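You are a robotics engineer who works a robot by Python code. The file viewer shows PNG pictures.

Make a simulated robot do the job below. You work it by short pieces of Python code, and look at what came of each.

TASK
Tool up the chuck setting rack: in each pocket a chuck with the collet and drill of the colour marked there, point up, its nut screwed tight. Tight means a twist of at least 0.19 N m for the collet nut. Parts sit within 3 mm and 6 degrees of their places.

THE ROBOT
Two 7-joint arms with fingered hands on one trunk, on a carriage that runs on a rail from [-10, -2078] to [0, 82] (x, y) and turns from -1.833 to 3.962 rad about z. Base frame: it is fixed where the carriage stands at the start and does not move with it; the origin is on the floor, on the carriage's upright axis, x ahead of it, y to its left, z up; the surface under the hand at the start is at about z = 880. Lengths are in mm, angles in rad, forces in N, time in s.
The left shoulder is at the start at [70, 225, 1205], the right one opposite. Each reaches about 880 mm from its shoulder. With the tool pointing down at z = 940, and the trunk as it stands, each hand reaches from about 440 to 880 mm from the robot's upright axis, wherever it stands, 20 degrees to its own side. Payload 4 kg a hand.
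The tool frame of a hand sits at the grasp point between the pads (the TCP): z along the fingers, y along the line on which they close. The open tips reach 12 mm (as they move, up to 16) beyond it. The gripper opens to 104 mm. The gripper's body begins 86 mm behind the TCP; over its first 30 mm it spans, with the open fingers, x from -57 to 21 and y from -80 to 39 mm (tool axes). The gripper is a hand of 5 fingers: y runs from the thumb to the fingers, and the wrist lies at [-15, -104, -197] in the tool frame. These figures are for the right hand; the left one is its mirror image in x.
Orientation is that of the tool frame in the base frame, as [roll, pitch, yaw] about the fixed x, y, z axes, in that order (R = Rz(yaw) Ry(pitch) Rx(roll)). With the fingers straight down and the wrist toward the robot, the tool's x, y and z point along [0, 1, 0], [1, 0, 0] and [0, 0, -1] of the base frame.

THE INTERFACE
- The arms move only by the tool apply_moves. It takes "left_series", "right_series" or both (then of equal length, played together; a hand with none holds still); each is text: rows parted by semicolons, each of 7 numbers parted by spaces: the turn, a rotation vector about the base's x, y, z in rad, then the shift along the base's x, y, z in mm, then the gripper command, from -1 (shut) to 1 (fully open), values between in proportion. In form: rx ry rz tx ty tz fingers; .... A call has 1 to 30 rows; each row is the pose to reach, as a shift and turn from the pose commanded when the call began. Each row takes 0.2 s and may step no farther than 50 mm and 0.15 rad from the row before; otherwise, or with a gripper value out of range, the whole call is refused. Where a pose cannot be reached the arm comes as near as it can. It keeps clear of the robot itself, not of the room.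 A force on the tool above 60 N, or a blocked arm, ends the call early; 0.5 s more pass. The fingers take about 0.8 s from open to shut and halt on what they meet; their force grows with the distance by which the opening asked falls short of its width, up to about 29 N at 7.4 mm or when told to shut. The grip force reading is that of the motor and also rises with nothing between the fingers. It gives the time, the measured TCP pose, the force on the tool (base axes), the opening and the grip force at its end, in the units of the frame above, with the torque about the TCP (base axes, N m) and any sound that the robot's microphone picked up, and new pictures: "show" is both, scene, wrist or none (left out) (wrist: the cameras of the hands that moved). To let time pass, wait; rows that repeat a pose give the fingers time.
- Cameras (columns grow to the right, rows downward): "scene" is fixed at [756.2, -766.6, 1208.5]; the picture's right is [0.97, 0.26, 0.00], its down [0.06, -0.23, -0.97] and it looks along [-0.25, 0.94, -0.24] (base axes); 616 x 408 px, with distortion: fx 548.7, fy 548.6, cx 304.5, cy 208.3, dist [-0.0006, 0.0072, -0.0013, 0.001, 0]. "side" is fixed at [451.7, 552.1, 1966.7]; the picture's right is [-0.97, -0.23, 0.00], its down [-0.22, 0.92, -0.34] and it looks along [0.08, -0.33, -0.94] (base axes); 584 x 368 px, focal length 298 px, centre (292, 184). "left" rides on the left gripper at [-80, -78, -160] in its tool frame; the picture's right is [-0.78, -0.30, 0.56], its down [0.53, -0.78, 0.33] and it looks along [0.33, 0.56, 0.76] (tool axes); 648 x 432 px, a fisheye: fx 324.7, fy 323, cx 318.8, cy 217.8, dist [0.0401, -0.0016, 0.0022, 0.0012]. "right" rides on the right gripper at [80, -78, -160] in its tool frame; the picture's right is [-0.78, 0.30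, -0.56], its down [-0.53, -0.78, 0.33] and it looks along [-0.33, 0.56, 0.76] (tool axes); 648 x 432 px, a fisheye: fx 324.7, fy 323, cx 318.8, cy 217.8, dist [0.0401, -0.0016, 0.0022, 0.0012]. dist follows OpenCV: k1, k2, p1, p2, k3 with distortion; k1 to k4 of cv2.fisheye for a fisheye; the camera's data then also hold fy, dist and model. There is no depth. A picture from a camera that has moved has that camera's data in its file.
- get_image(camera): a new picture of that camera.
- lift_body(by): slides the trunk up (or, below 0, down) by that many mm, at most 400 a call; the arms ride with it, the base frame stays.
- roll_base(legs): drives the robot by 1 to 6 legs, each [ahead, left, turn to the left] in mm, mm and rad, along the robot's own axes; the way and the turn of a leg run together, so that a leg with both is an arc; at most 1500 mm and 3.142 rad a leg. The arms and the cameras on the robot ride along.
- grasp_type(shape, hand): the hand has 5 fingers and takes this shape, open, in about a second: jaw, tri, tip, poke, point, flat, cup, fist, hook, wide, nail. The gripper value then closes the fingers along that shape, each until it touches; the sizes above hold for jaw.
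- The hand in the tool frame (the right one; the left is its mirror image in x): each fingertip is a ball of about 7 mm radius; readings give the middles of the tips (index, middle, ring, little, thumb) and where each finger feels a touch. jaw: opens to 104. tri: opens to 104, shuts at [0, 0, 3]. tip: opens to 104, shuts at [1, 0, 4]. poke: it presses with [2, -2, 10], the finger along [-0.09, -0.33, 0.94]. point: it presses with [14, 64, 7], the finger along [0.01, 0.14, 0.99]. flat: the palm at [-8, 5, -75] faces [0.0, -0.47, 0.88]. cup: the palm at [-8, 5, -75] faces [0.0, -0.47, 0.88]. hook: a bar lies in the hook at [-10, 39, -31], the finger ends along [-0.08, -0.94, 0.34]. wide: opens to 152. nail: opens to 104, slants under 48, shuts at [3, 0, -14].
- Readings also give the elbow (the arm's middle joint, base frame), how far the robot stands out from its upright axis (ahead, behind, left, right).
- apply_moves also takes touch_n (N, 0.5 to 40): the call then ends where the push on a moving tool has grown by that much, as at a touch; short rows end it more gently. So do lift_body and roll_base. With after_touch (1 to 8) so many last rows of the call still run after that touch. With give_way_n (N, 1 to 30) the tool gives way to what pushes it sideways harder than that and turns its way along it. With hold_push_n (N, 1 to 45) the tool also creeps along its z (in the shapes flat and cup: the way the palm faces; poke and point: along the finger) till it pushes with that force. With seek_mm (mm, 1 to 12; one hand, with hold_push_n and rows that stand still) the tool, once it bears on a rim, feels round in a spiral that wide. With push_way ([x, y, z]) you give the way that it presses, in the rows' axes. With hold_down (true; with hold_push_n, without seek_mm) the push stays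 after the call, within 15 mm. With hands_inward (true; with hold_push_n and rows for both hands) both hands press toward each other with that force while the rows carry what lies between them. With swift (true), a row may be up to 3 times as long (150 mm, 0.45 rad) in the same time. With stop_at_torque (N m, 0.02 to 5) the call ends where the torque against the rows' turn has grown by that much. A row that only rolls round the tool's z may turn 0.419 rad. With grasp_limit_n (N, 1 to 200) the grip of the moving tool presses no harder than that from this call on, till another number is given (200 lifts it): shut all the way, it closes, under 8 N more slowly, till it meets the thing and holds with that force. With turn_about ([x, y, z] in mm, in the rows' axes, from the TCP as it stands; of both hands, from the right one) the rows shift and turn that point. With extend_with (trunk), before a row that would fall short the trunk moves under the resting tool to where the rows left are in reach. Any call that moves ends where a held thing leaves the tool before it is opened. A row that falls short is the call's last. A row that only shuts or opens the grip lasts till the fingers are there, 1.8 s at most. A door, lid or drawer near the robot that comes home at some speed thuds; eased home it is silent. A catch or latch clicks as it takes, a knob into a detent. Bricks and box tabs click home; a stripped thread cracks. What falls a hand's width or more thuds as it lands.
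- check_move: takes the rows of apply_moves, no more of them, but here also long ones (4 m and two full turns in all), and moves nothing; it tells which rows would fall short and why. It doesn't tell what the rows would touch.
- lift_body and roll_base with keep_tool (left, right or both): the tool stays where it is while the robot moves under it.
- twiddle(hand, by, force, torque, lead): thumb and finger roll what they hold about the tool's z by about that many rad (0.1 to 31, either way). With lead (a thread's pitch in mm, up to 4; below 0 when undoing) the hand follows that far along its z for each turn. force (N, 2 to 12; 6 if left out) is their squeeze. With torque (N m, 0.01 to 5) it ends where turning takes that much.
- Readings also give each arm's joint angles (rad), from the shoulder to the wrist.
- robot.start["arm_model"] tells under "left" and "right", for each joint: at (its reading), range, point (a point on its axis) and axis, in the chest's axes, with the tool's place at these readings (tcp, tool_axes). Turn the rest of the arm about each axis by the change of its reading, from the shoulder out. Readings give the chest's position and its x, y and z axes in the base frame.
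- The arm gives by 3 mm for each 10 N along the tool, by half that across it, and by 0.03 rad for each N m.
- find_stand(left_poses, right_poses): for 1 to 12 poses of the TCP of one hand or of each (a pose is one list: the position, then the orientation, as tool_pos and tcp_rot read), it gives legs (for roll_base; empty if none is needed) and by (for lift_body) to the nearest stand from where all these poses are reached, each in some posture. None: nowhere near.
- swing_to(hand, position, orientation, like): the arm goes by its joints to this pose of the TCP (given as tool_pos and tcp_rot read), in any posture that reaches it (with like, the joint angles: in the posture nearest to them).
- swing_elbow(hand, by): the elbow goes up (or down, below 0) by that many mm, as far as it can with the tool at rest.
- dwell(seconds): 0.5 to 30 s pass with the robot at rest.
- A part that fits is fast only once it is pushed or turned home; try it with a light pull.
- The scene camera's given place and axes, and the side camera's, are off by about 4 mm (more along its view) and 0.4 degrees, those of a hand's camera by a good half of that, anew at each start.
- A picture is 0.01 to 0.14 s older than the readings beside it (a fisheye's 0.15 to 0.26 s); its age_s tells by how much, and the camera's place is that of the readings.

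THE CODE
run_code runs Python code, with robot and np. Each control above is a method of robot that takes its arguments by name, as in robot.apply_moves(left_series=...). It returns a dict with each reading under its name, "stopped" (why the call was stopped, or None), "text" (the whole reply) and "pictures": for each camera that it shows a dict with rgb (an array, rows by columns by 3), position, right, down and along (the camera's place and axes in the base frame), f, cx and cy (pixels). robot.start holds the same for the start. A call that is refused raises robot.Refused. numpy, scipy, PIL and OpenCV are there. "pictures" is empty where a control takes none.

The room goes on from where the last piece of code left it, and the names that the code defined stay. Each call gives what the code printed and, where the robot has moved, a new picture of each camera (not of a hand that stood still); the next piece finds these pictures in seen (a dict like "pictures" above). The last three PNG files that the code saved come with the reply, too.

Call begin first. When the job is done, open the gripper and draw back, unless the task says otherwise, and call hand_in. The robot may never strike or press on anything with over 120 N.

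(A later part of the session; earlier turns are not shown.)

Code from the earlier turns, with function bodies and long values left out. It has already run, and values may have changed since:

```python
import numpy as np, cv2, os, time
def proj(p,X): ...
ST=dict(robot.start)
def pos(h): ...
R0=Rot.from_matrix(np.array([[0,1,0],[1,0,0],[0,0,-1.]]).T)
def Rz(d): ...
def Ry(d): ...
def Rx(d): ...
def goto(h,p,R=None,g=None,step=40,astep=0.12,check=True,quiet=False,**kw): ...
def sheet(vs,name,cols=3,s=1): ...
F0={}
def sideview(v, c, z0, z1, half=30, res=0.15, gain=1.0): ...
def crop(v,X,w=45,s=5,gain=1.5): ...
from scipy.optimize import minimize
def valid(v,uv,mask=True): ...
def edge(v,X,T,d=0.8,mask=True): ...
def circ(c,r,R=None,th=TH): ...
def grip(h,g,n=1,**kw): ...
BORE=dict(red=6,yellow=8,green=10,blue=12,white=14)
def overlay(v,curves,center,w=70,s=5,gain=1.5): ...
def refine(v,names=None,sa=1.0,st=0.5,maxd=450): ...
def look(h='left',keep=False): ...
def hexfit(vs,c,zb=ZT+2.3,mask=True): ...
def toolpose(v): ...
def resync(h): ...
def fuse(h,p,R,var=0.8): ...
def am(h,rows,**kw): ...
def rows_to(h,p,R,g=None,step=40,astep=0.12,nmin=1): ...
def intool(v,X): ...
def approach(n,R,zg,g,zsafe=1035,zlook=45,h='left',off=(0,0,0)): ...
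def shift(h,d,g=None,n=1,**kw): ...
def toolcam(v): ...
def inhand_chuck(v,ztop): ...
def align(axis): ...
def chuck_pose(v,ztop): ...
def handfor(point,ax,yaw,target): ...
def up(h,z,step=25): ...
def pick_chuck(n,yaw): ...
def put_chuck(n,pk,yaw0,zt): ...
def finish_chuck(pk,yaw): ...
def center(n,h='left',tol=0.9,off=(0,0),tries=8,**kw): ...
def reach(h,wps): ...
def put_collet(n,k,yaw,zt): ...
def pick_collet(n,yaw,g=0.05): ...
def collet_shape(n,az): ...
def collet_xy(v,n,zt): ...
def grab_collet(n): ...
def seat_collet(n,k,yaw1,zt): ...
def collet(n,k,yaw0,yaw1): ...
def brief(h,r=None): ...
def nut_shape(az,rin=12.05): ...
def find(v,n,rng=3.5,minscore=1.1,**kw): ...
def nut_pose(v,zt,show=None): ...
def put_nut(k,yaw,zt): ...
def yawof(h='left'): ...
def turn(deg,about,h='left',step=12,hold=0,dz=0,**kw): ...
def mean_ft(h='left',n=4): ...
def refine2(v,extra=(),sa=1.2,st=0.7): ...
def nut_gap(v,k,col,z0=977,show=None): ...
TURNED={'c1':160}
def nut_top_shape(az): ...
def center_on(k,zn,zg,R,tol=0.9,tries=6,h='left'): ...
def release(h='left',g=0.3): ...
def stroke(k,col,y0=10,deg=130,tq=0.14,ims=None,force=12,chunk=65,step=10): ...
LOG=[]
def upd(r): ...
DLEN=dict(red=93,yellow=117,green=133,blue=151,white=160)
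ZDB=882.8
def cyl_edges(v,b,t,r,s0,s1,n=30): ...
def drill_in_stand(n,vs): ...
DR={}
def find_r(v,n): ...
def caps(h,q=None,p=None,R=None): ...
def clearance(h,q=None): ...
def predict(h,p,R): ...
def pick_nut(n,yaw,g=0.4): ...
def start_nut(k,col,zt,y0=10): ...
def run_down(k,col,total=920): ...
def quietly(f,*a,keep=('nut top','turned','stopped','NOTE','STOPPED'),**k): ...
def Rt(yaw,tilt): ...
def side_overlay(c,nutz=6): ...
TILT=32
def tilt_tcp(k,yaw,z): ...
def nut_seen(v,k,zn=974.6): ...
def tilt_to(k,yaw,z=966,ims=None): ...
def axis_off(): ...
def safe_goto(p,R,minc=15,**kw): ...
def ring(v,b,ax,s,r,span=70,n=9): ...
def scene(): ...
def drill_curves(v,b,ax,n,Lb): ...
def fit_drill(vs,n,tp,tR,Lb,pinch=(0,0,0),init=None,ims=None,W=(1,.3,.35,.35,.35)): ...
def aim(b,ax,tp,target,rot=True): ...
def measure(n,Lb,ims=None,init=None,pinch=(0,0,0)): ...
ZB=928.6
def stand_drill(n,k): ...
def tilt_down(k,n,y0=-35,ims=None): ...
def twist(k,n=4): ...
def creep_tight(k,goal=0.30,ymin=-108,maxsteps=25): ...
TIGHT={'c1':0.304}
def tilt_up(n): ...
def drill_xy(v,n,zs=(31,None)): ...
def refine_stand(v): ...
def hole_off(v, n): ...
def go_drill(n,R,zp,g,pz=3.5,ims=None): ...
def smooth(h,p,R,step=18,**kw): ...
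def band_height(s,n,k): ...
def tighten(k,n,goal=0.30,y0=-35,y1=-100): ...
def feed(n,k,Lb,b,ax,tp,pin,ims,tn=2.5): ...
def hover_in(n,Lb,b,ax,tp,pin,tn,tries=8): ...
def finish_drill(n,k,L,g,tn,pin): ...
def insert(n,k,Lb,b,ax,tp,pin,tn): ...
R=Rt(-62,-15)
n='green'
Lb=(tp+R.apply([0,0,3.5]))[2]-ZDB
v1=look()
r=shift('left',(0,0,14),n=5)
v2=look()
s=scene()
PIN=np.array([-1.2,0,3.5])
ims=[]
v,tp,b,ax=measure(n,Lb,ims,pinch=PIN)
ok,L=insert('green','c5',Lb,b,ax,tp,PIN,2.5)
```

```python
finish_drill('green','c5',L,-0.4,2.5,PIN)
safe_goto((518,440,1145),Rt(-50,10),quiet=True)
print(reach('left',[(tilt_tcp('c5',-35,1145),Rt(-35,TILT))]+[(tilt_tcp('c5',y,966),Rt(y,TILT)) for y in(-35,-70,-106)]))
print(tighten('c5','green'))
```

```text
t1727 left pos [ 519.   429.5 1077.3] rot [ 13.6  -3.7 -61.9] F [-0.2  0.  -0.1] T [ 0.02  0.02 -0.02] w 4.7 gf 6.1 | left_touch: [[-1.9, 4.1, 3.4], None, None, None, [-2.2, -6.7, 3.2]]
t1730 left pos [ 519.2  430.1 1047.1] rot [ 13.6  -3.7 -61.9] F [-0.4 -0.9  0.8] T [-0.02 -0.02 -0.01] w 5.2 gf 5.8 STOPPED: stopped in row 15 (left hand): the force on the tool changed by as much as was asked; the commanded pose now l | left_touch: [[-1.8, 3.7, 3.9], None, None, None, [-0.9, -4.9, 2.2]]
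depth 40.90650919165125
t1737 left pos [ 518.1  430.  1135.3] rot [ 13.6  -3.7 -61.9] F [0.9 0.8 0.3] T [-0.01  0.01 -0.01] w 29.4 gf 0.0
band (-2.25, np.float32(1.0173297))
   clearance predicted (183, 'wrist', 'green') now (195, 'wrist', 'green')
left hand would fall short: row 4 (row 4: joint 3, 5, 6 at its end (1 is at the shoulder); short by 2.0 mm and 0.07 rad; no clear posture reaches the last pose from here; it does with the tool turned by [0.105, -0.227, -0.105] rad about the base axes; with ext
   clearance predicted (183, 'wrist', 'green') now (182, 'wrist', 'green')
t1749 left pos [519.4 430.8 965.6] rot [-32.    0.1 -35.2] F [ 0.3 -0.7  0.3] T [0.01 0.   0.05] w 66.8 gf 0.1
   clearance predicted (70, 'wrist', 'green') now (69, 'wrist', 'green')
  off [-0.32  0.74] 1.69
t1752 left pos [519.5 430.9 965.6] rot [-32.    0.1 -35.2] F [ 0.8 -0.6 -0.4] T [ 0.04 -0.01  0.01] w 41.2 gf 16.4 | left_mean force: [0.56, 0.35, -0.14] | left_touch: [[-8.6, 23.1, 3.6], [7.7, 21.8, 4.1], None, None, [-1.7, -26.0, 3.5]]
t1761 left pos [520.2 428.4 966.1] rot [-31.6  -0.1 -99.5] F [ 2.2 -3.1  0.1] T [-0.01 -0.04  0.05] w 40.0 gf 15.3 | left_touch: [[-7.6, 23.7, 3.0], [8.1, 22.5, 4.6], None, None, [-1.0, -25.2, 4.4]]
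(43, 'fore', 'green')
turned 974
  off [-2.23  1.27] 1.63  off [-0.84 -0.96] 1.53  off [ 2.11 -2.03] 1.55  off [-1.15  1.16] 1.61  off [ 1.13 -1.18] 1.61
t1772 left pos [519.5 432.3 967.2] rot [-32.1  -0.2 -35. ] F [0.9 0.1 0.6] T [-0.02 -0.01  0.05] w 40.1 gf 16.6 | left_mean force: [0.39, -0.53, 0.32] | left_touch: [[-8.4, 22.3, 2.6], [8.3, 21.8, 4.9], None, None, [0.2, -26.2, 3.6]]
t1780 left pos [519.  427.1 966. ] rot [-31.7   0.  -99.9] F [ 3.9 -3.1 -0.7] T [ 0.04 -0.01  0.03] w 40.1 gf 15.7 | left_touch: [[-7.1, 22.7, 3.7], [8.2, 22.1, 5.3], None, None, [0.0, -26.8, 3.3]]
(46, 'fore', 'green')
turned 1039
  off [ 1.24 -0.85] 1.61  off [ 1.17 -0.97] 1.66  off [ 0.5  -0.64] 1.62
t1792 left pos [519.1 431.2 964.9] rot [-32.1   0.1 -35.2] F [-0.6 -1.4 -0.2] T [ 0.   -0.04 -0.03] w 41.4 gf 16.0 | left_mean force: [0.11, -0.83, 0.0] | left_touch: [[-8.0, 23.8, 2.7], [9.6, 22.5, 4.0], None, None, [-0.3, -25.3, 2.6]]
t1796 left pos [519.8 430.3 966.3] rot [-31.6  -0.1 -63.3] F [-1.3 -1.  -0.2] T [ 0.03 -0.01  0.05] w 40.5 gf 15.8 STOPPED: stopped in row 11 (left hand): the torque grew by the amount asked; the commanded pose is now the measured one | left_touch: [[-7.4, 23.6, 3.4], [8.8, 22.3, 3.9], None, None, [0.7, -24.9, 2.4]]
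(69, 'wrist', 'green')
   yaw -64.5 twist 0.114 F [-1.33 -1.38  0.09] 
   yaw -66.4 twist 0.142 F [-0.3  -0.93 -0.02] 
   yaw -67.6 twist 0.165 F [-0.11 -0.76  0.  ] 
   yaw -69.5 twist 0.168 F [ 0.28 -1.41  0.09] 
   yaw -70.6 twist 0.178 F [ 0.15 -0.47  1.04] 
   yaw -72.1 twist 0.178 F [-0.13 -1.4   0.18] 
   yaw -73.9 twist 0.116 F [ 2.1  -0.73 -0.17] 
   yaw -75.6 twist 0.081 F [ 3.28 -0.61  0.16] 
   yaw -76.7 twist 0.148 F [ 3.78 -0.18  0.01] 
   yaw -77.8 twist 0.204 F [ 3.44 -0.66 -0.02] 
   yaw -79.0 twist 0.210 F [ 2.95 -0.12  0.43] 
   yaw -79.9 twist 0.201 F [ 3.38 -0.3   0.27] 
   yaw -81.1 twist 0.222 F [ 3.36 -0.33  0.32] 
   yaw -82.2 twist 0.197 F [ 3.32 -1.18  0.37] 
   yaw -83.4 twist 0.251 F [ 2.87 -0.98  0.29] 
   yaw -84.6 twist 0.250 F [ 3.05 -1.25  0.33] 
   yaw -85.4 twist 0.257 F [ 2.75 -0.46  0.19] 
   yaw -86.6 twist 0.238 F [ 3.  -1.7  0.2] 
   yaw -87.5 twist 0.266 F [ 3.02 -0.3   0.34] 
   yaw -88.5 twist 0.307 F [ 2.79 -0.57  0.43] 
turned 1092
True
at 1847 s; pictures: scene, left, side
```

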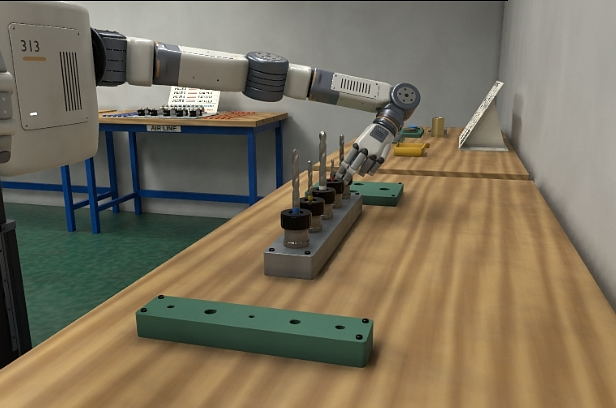

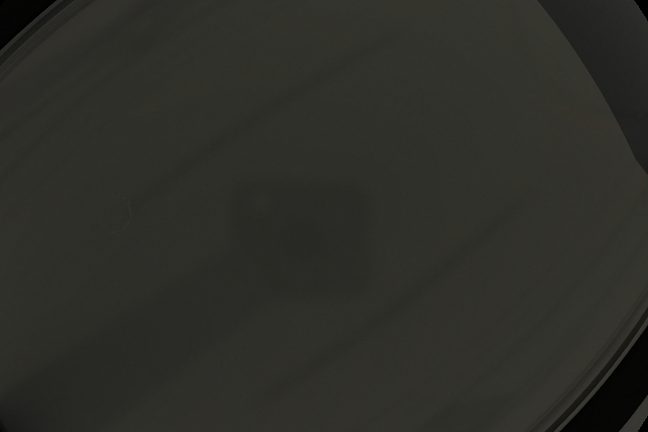

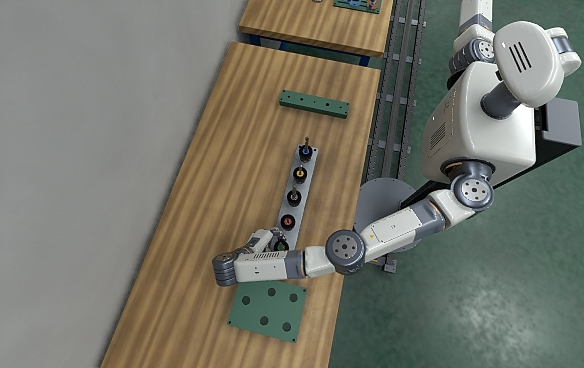

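```python
print(ST['left_joint angles'],ST['left_elbow'])
release(g=0.2); print(mean_ft())
goto('left',tilt_tcp('c5',-25,966),Rt(-25,TILT),astep=0.1); print(ST['left_joint angles'],clearance('left')); print(mean_ft())
ims=[]; tilt_to('c5',-25,ims=ims)
grip('left',-1,grasp_limit_n=6); r=grip('left',-1,grasp_limit_n=16); brief('left',r); print(twist('c5'))
ok,h=creep_tight('c5',0.30,ymin=-55,maxsteps=20); print(ok)
sheet(ims,'a.png',1)
```

```text
[1.438, 0.702, -1.758, 0.426, 2.327, -1.993, -1.58] [340.6, 428.8, 1186.7]
(array([ 0.03, -0.03,  0.02]), array([-0.  ,  0.  ,  0.01]))
t1854 left pos [518.2 432.  967. ] rot [-32.1  -0.3 -25.1] F [-0.7  1.2  0.4] T [-0.02 -0.01 -0.01] w 63.3 gf 0.1
[1.487, 1.34, -1.782, 1.306, 2.503, -1.026, -0.661] [(70, 'wrist', 'green'), (98, 'cam', 'green')]
(array([-0.04, -0.11,  0.02]), array([-0.01,  0.  ,  0.01]))
  off [ 1.18 -0.58] 1.65  off [ 0.58 -1.21] 1.63  off [0.47 1.18] 1.59
t1861 left pos [519.2 432.  965.4] rot [-32.1  -0.3 -25.1] F [ 0.5  0.  -0.3] T [ 0.01 -0.01  0.01] w 40.4 gf 15.7 | left_mean force: [0.79, 0.03, -0.33] | left_touch: [[-7.8, 22.8, 3.1], [8.6, 23.2, 5.0], None, None, [-1.0, -25.1, 4.4]]
(np.float64(-0.03173440036400365), array([1.06, 0.24, 0.15]))
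   yaw -26.6 twist 0.032 F [ 3.13  0.43 -0.05] 
   yaw -27.7 twist 0.137 F [ 2.12 -0.18 -0.01] 
   yaw -29.0 twist 0.254 F [2.98 0.55 0.41] 
   yaw -30.0 twist 0.278 F [3.36 0.28 0.29] 
   yaw -30.9 twist 0.254 F [2.77 1.22 0.38] 
   yaw -31.9 twist 0.255 F [ 2.86  1.91 -0.01] 
   yaw -33.1 twist 0.283 F [3.97 1.72 0.07] 
   yaw -33.9 twist 0.276 F [3.36 0.13 0.33] 
   yaw -34.6 twist 0.296 F [2.9  1.56 0.71] 
   yaw -35.9 twist 0.289 F [4.09 1.88 0.75] 
   yaw -36.8 twist 0.351 F [4.18 1.65 0.17] 
True
at 1892 s; pictures: scene, left, side, a.png
```

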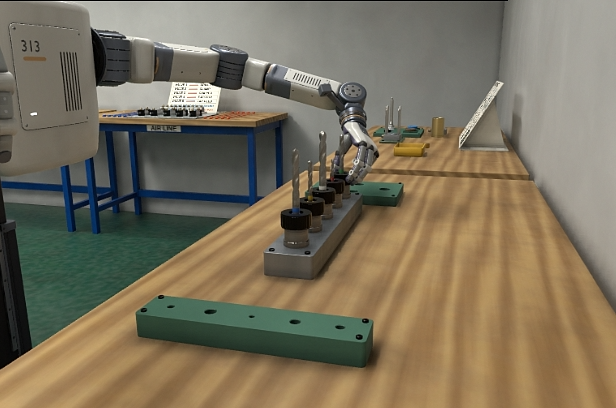

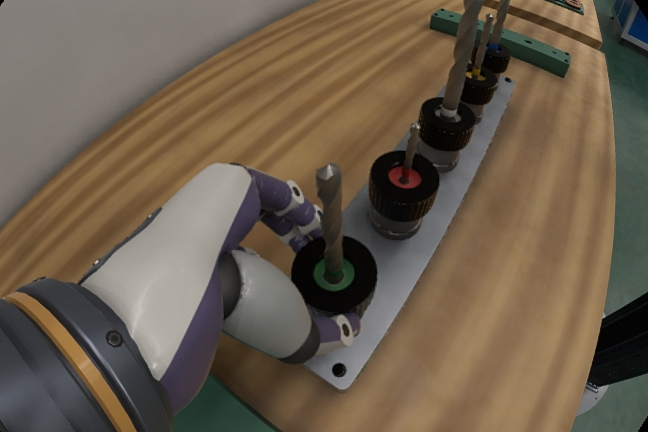

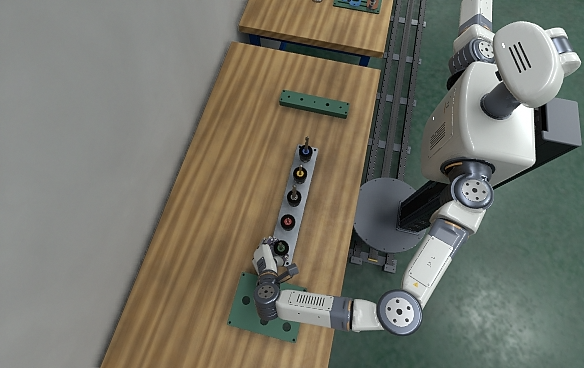

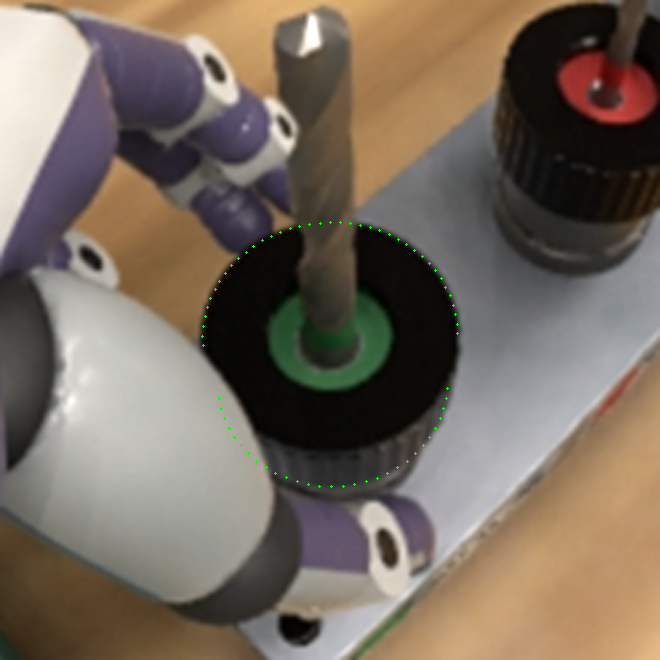

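```python
tilt_up('green'); up('left',1150)
FV=[]
for p,R in [((520,470,1150),Rz(-20)*R0),((540,330,1150),Rz(-10)*Ry(-15)*R0),((540,160,1150),Rz(-20)*Ry(-15)*R0),((640,120,1150),Rz(-70)*R0),((650,300,1150),Rz(-60)*Rx(-15)*R0)]:
    try:
        safe_goto(p,R,g=1.0,minc=40,quiet=True); FV.append(refine(look())); print(FV[-1]['n'])
    except RuntimeError as e: print(p,str(e)[:200])
sheet(FV,'a.png',3)
```

```text
t1901 left pos [ 519.3  432.4 1119.3] rot [-32.1   0.  -37.6] F [-0.8 -0.8 -0.1] T [-0.04 -0.02 -0.01] w 65.7 gf 0.1
   clearance predicted (192, 'wrist', 'green') now (207, 'wrist', 'green')
5
   clearance predicted (180, 'wrist', 'white') now (180, 'wrist', 'white')
4
   clearance predicted (148, 'wrist', 'white') now (152, 'wrist', 'white')
3
   clearance predicted (146, 'wrist', 'white') now (175, 'fore', 'white')
6
   clearance predicted (177, 'fore', 'white') now (181, 'fore', 'green')
5
at 1915 s; pictures: scene, left, side, a.png
```

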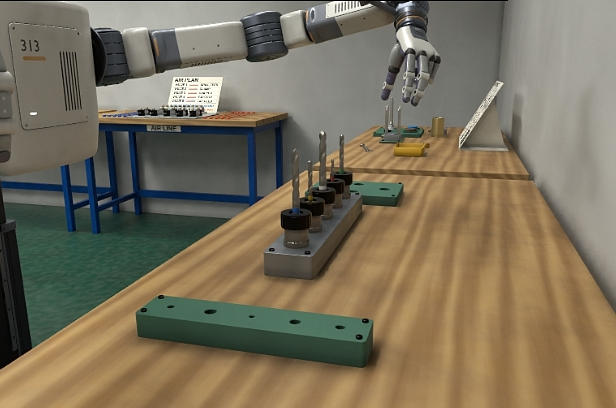

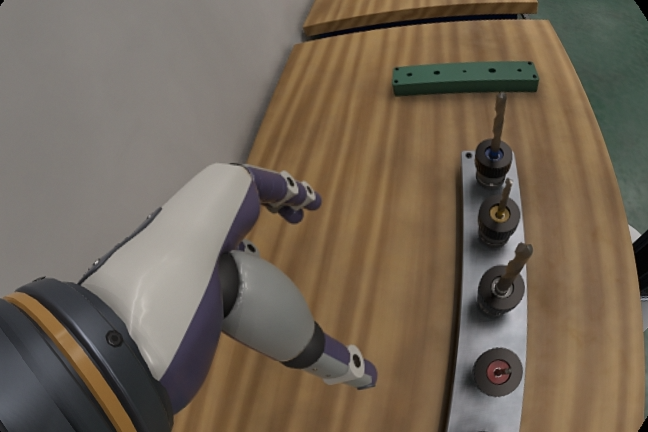

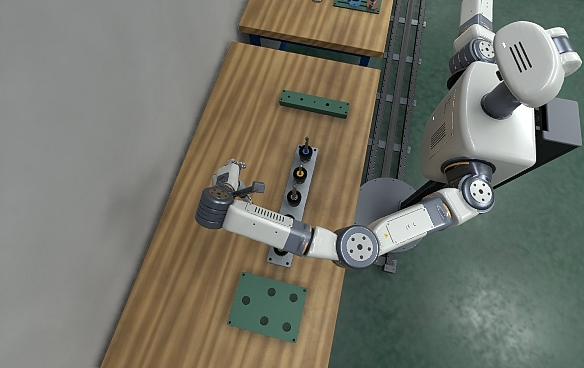

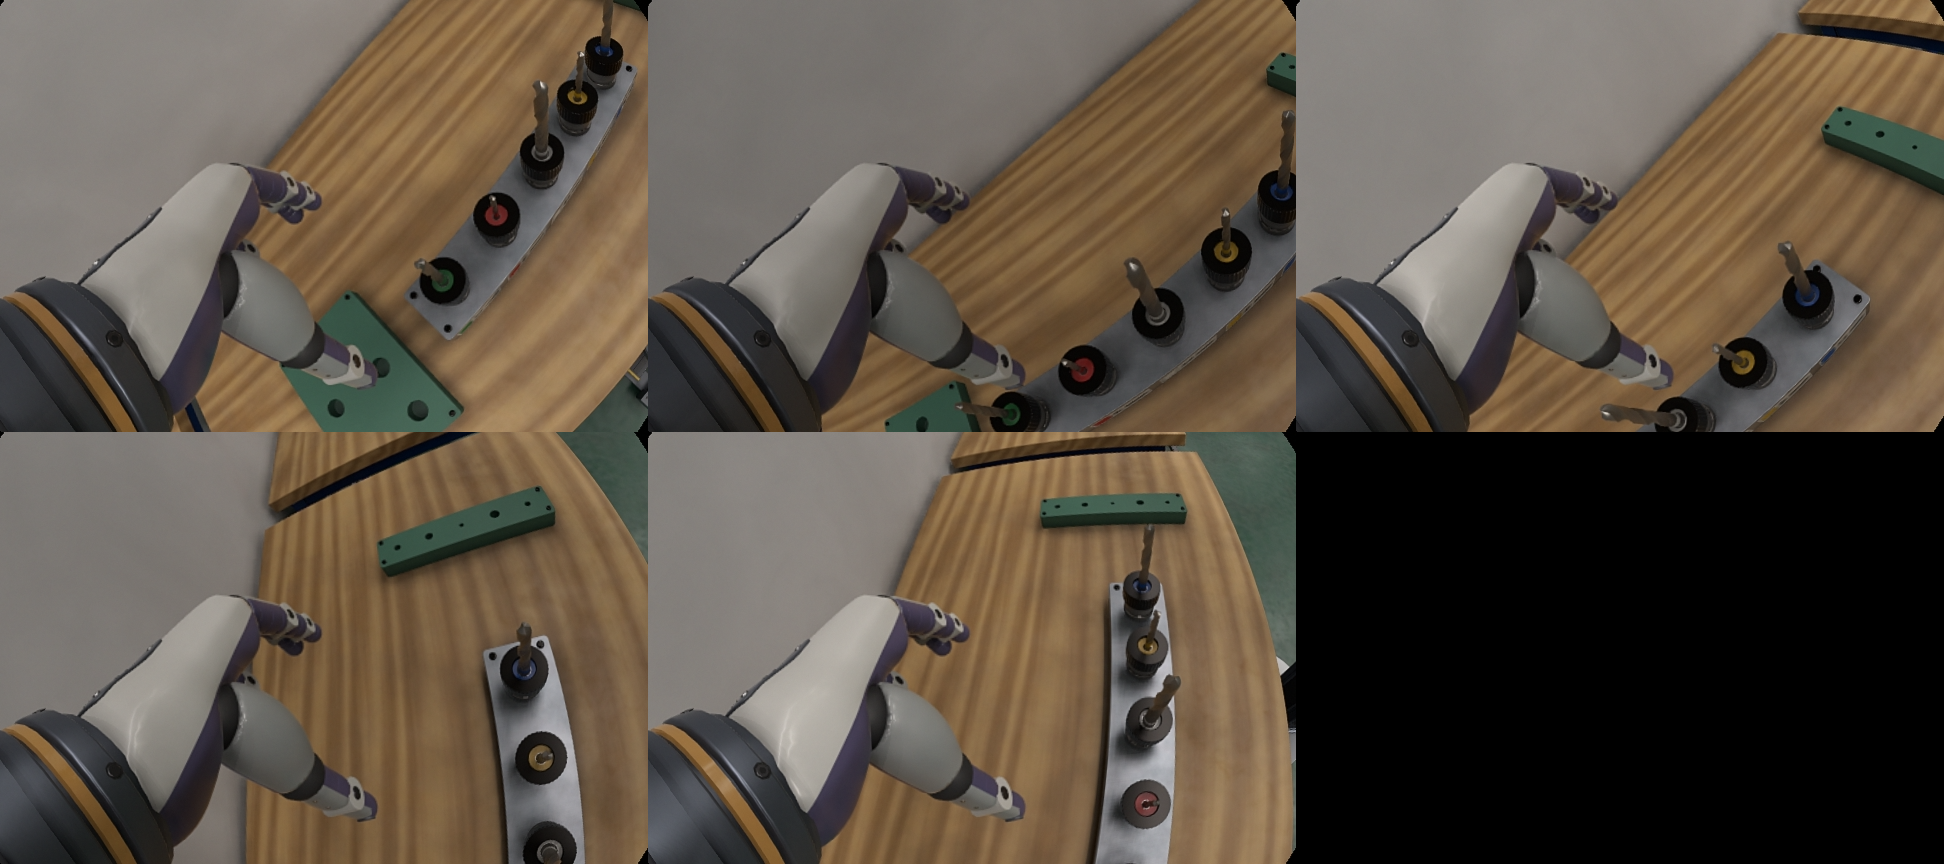

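```python
s=scene(); ims=[]
for k,n in zip(('c1','c2','c3','c4','c5'),('blue','yellow','white','red','green')):
    c=np.array([*F0[k][:2],974.]); vs=[v for v in FV if valid(v,proj(v,circ(c,26)[0])).mean()>0.95 and np.linalg.norm(v['position']-c)<450]
    def f(x):
        t=0
        for v in vs:
            d=v['position']-c; az=np.arctan2(d[1],d[0]); cc=c+x
            t+=edge(v,*circ(cc+[0,0,-.3],24.8,th=az+np.radians(np.linspace(85,275,40))),d=.7).mean()+edge(v,*circ(cc+[0,0,-23.3],24.8,th=az+np.radians(np.linspace(-80,80,30))),d=.7).mean()*.6+edge(v,*circ(cc,12.05,th=az+np.radians(np.linspace(-80,80,20))),d=.7).mean()*.6
        return -t
    o=minimize(f,np.zeros(3),method='Nelder-Mead',options=dict(initial_simplex=np.vstack([np.zeros(3),np.eye(3)]),xatol=.03))
    L=DLEN[n]; r=BORE[n]/2; b0=np.array([*(c+o.x)[:2],ZB])
    def g(x): return -np.mean([edge(v,*cyl_edges(v,b0,b0+[x[0],x[1],L],r*.97,52,L-6),d=.7).mean() for v in vs+[s]])
    gg=[(g((a,b_)),a,b_) for a in np.arange(-8,8.1,.5) for b_ in np.arange(-8,8.1,.5)]; _,a,b_=min(gg)
    print(k,n,len(vs),'nut off',o.x[:2],'top %.1f'%(974+o.x[2]),'drill lean %.1f deg'%np.degrees(np.hypot(a,b_)/L),'turned',round(TURNED[k]),'twist',TIGHT[k])
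    im=sideview(s,c,940,1100,half=22,res=.16,gain=1.4); y=int((1100-(ZB+L))/.16); cv2.line(im,(60,y),(215,y),(0,255,0),1); y=int((1100-(ZB+55))/.16); cv2.line(im,(40,y),(80,y),(0,255,0),1); cv2.line(im,(195,y),(235,y),(0,255,0),1); ims.append(im)
sheet(ims,'a.png',5)
print(LOG)
```

```text
c1 blue 2 nut off [-0.24  0.39] top 975.6 drill lean 0.2 deg turned 1078 twist 0.304
c2 yellow 5 nut off [-0.07  0.28] top 975.1 drill lean 0.3 deg turned 1083 twist 0.317
c3 white 3 nut off [-0.2  0.1] top 974.5 drill lean 0.3 deg turned 1079 twist 0.304
c4 red 3 nut off [-0.18  0.15] top 974.8 drill lean 0.3 deg turned 1088 twist 0.302
c5 green 1 nut off [-0.76 -0.26] top 975.6 drill lean 0.7 deg turned 1092 twist 0.307
[]
at 1917 s; pictures: a.png
```

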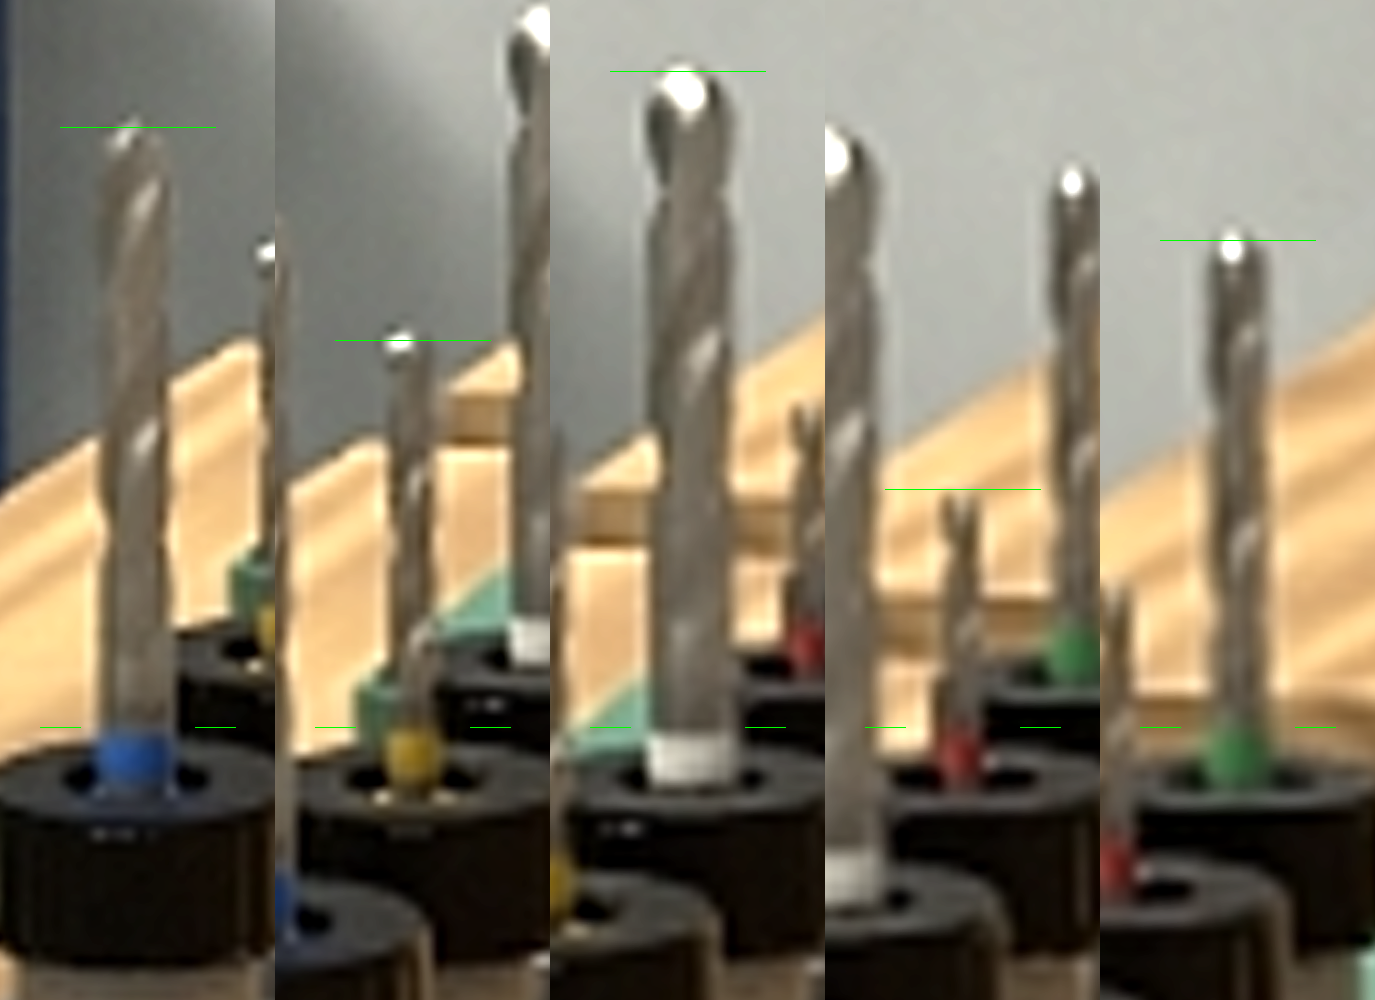

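```python
up('left',1200)
safe_goto((450,560,1200),Rz(-10)*R0,g=1.0,minc=40)
grip('right',1.0)
brief('left'); brief('right')
r=robot.dwell(seconds=2)
print(r['text'])
from PIL import Image
p=robot.get_image(camera='scene')
im=p['pictures']['scene']['rgb']
Image.fromarray(im).resize((1232,816),Image.LANCZOS).save('final_scene.png')
print(LOG)
```

```text
t1923 left pos [ 449.7  560.4 1201.1] rot [ 0.1 -0.  -9.9] F [ 0.5 -0.1 -0.1] T [ 0.01 -0.01 -0.02] w 96.0 gf 0.1
   clearance predicted (222, 'fore', 'green') now (305, 'wrist', 'green')
t1928 left pos [ 450.2  560.  1201.2] rot [  0.1  -0.  -10.1] F [-0.6  0.8  0.4] T [ 0.   -0.01 -0.01] w 96.0 gf 0.1
t1928 right pos [ 440.2 -480.2 1158.5] rot [ -0.1   0.  -20. ] F [0.1 0.6 0.3] T [0.02 0.01 0.04] w 93.7 gf 0.0
t: 1929.9
left_tool_pos: [450.2, 560.0, 1201.2]
left_tcp_rot: [3.141, -0.001, 1.395]
left_ft_force: [0.6, 0.6, -0.4]
left_mean force: [0.12, 0.13, -0.07]
left_torque: [0.01, 0.02, 0.02]
left_grip_width: 96.0
left_grasp_force: 0.1
left_shape: tri
left_fingertips: [[-8.0, 57.7, 2.9], [9.3, 58.8, 4.0], [25.3, -7.1, -55.6], [36.5, -8.8, -61.7], [0.6, -59.4, 1.0]]
left_joint angles: [2.03, 1.602, -1.478, 1.58, 1.679, -1.487, -0.173]
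left_elbow: [78.0, 566.0, 1231.9]
right_tool_pos: [440.2, -480.2, 1158.5]
right_tcp_rot: [-3.141, 0.001, 1.222]
right_ft_force: [0.5, 0.1, -0.3]
right_mean force: [0.02, -0.12, 0.01]
right_torque: [-0.01, 0.0, 0.0]
right_grip_width: 93.7
right_grasp_force: 0.1
right_shape: tri
right_fingertips: [[8.8, 57.5, 3.2], [-7.4, 59.0, 4.3], [-25.6, -6.9, -55.2], [-35.8, -8.7, -61.9], [-0.3, -60.2, 1.2]]
right_joint angles: [1.874, 1.642, -1.421, 2.046, -1.817, 1.501, -2.431]
right_elbow: [63.2, -567.2, 1226.2]
trunk travel left (down, up): [-722.0, 218.0]
robot x, y, heading: [-1.0, 0.4, -0.003]
stands out: [528.0, 228.0, 635.0, 2299.0]
chest position: [0.7, -0.0, 1225.0]
chest axes: [[1.0, 0.0, 0.0], [0.0, 1.0, 0.0], [0.0, 0.0, 1.0]]
[]
at 1930 s; pictures: scene, right, left, side, final_scene.png
```

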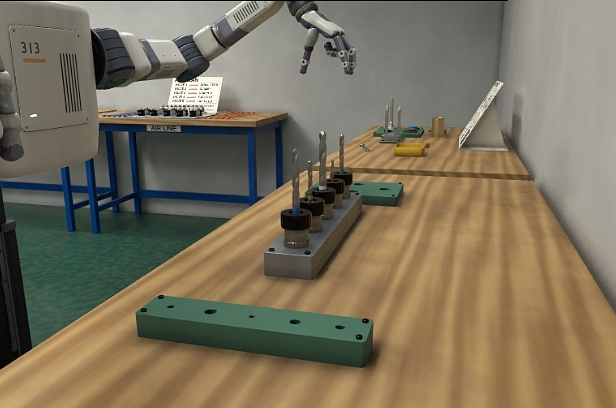

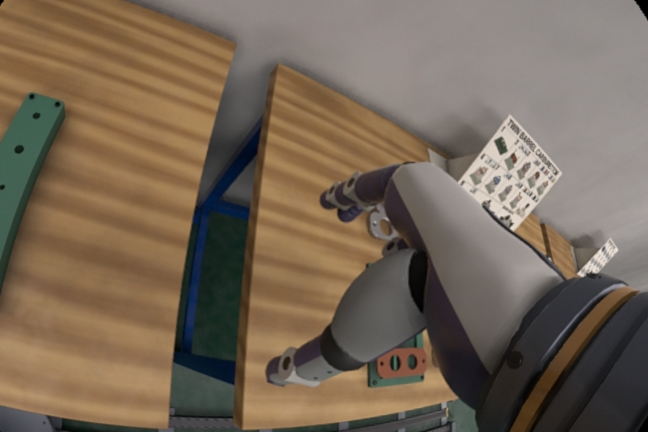

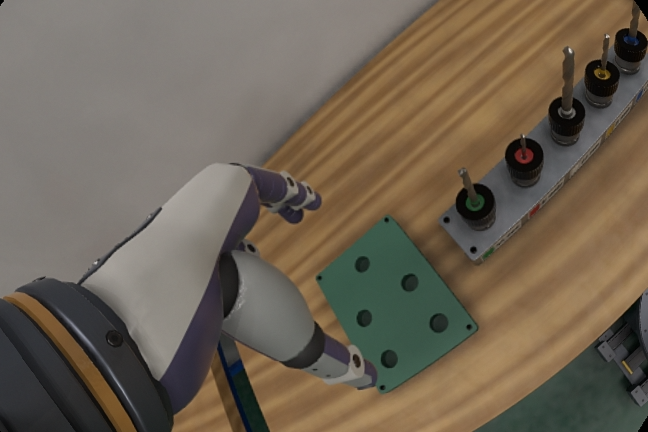

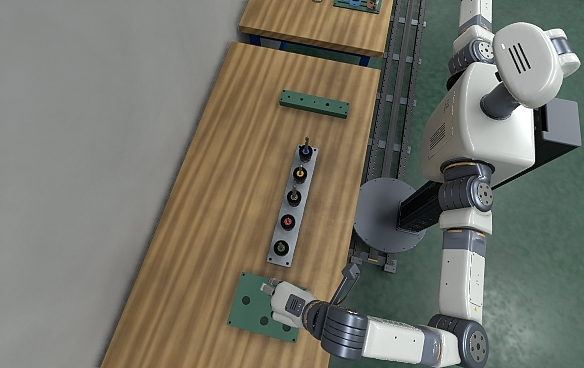

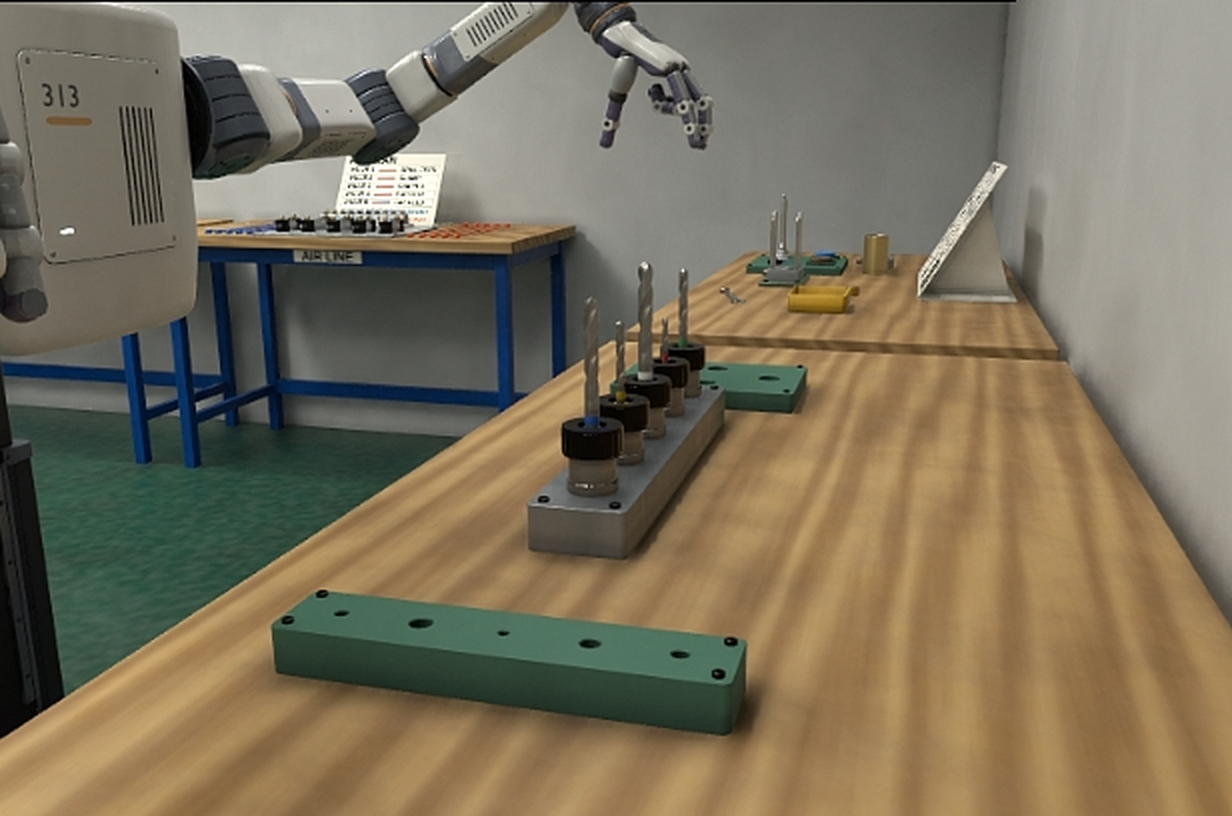

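Request:
hand_in()

```text
Handed in.
```

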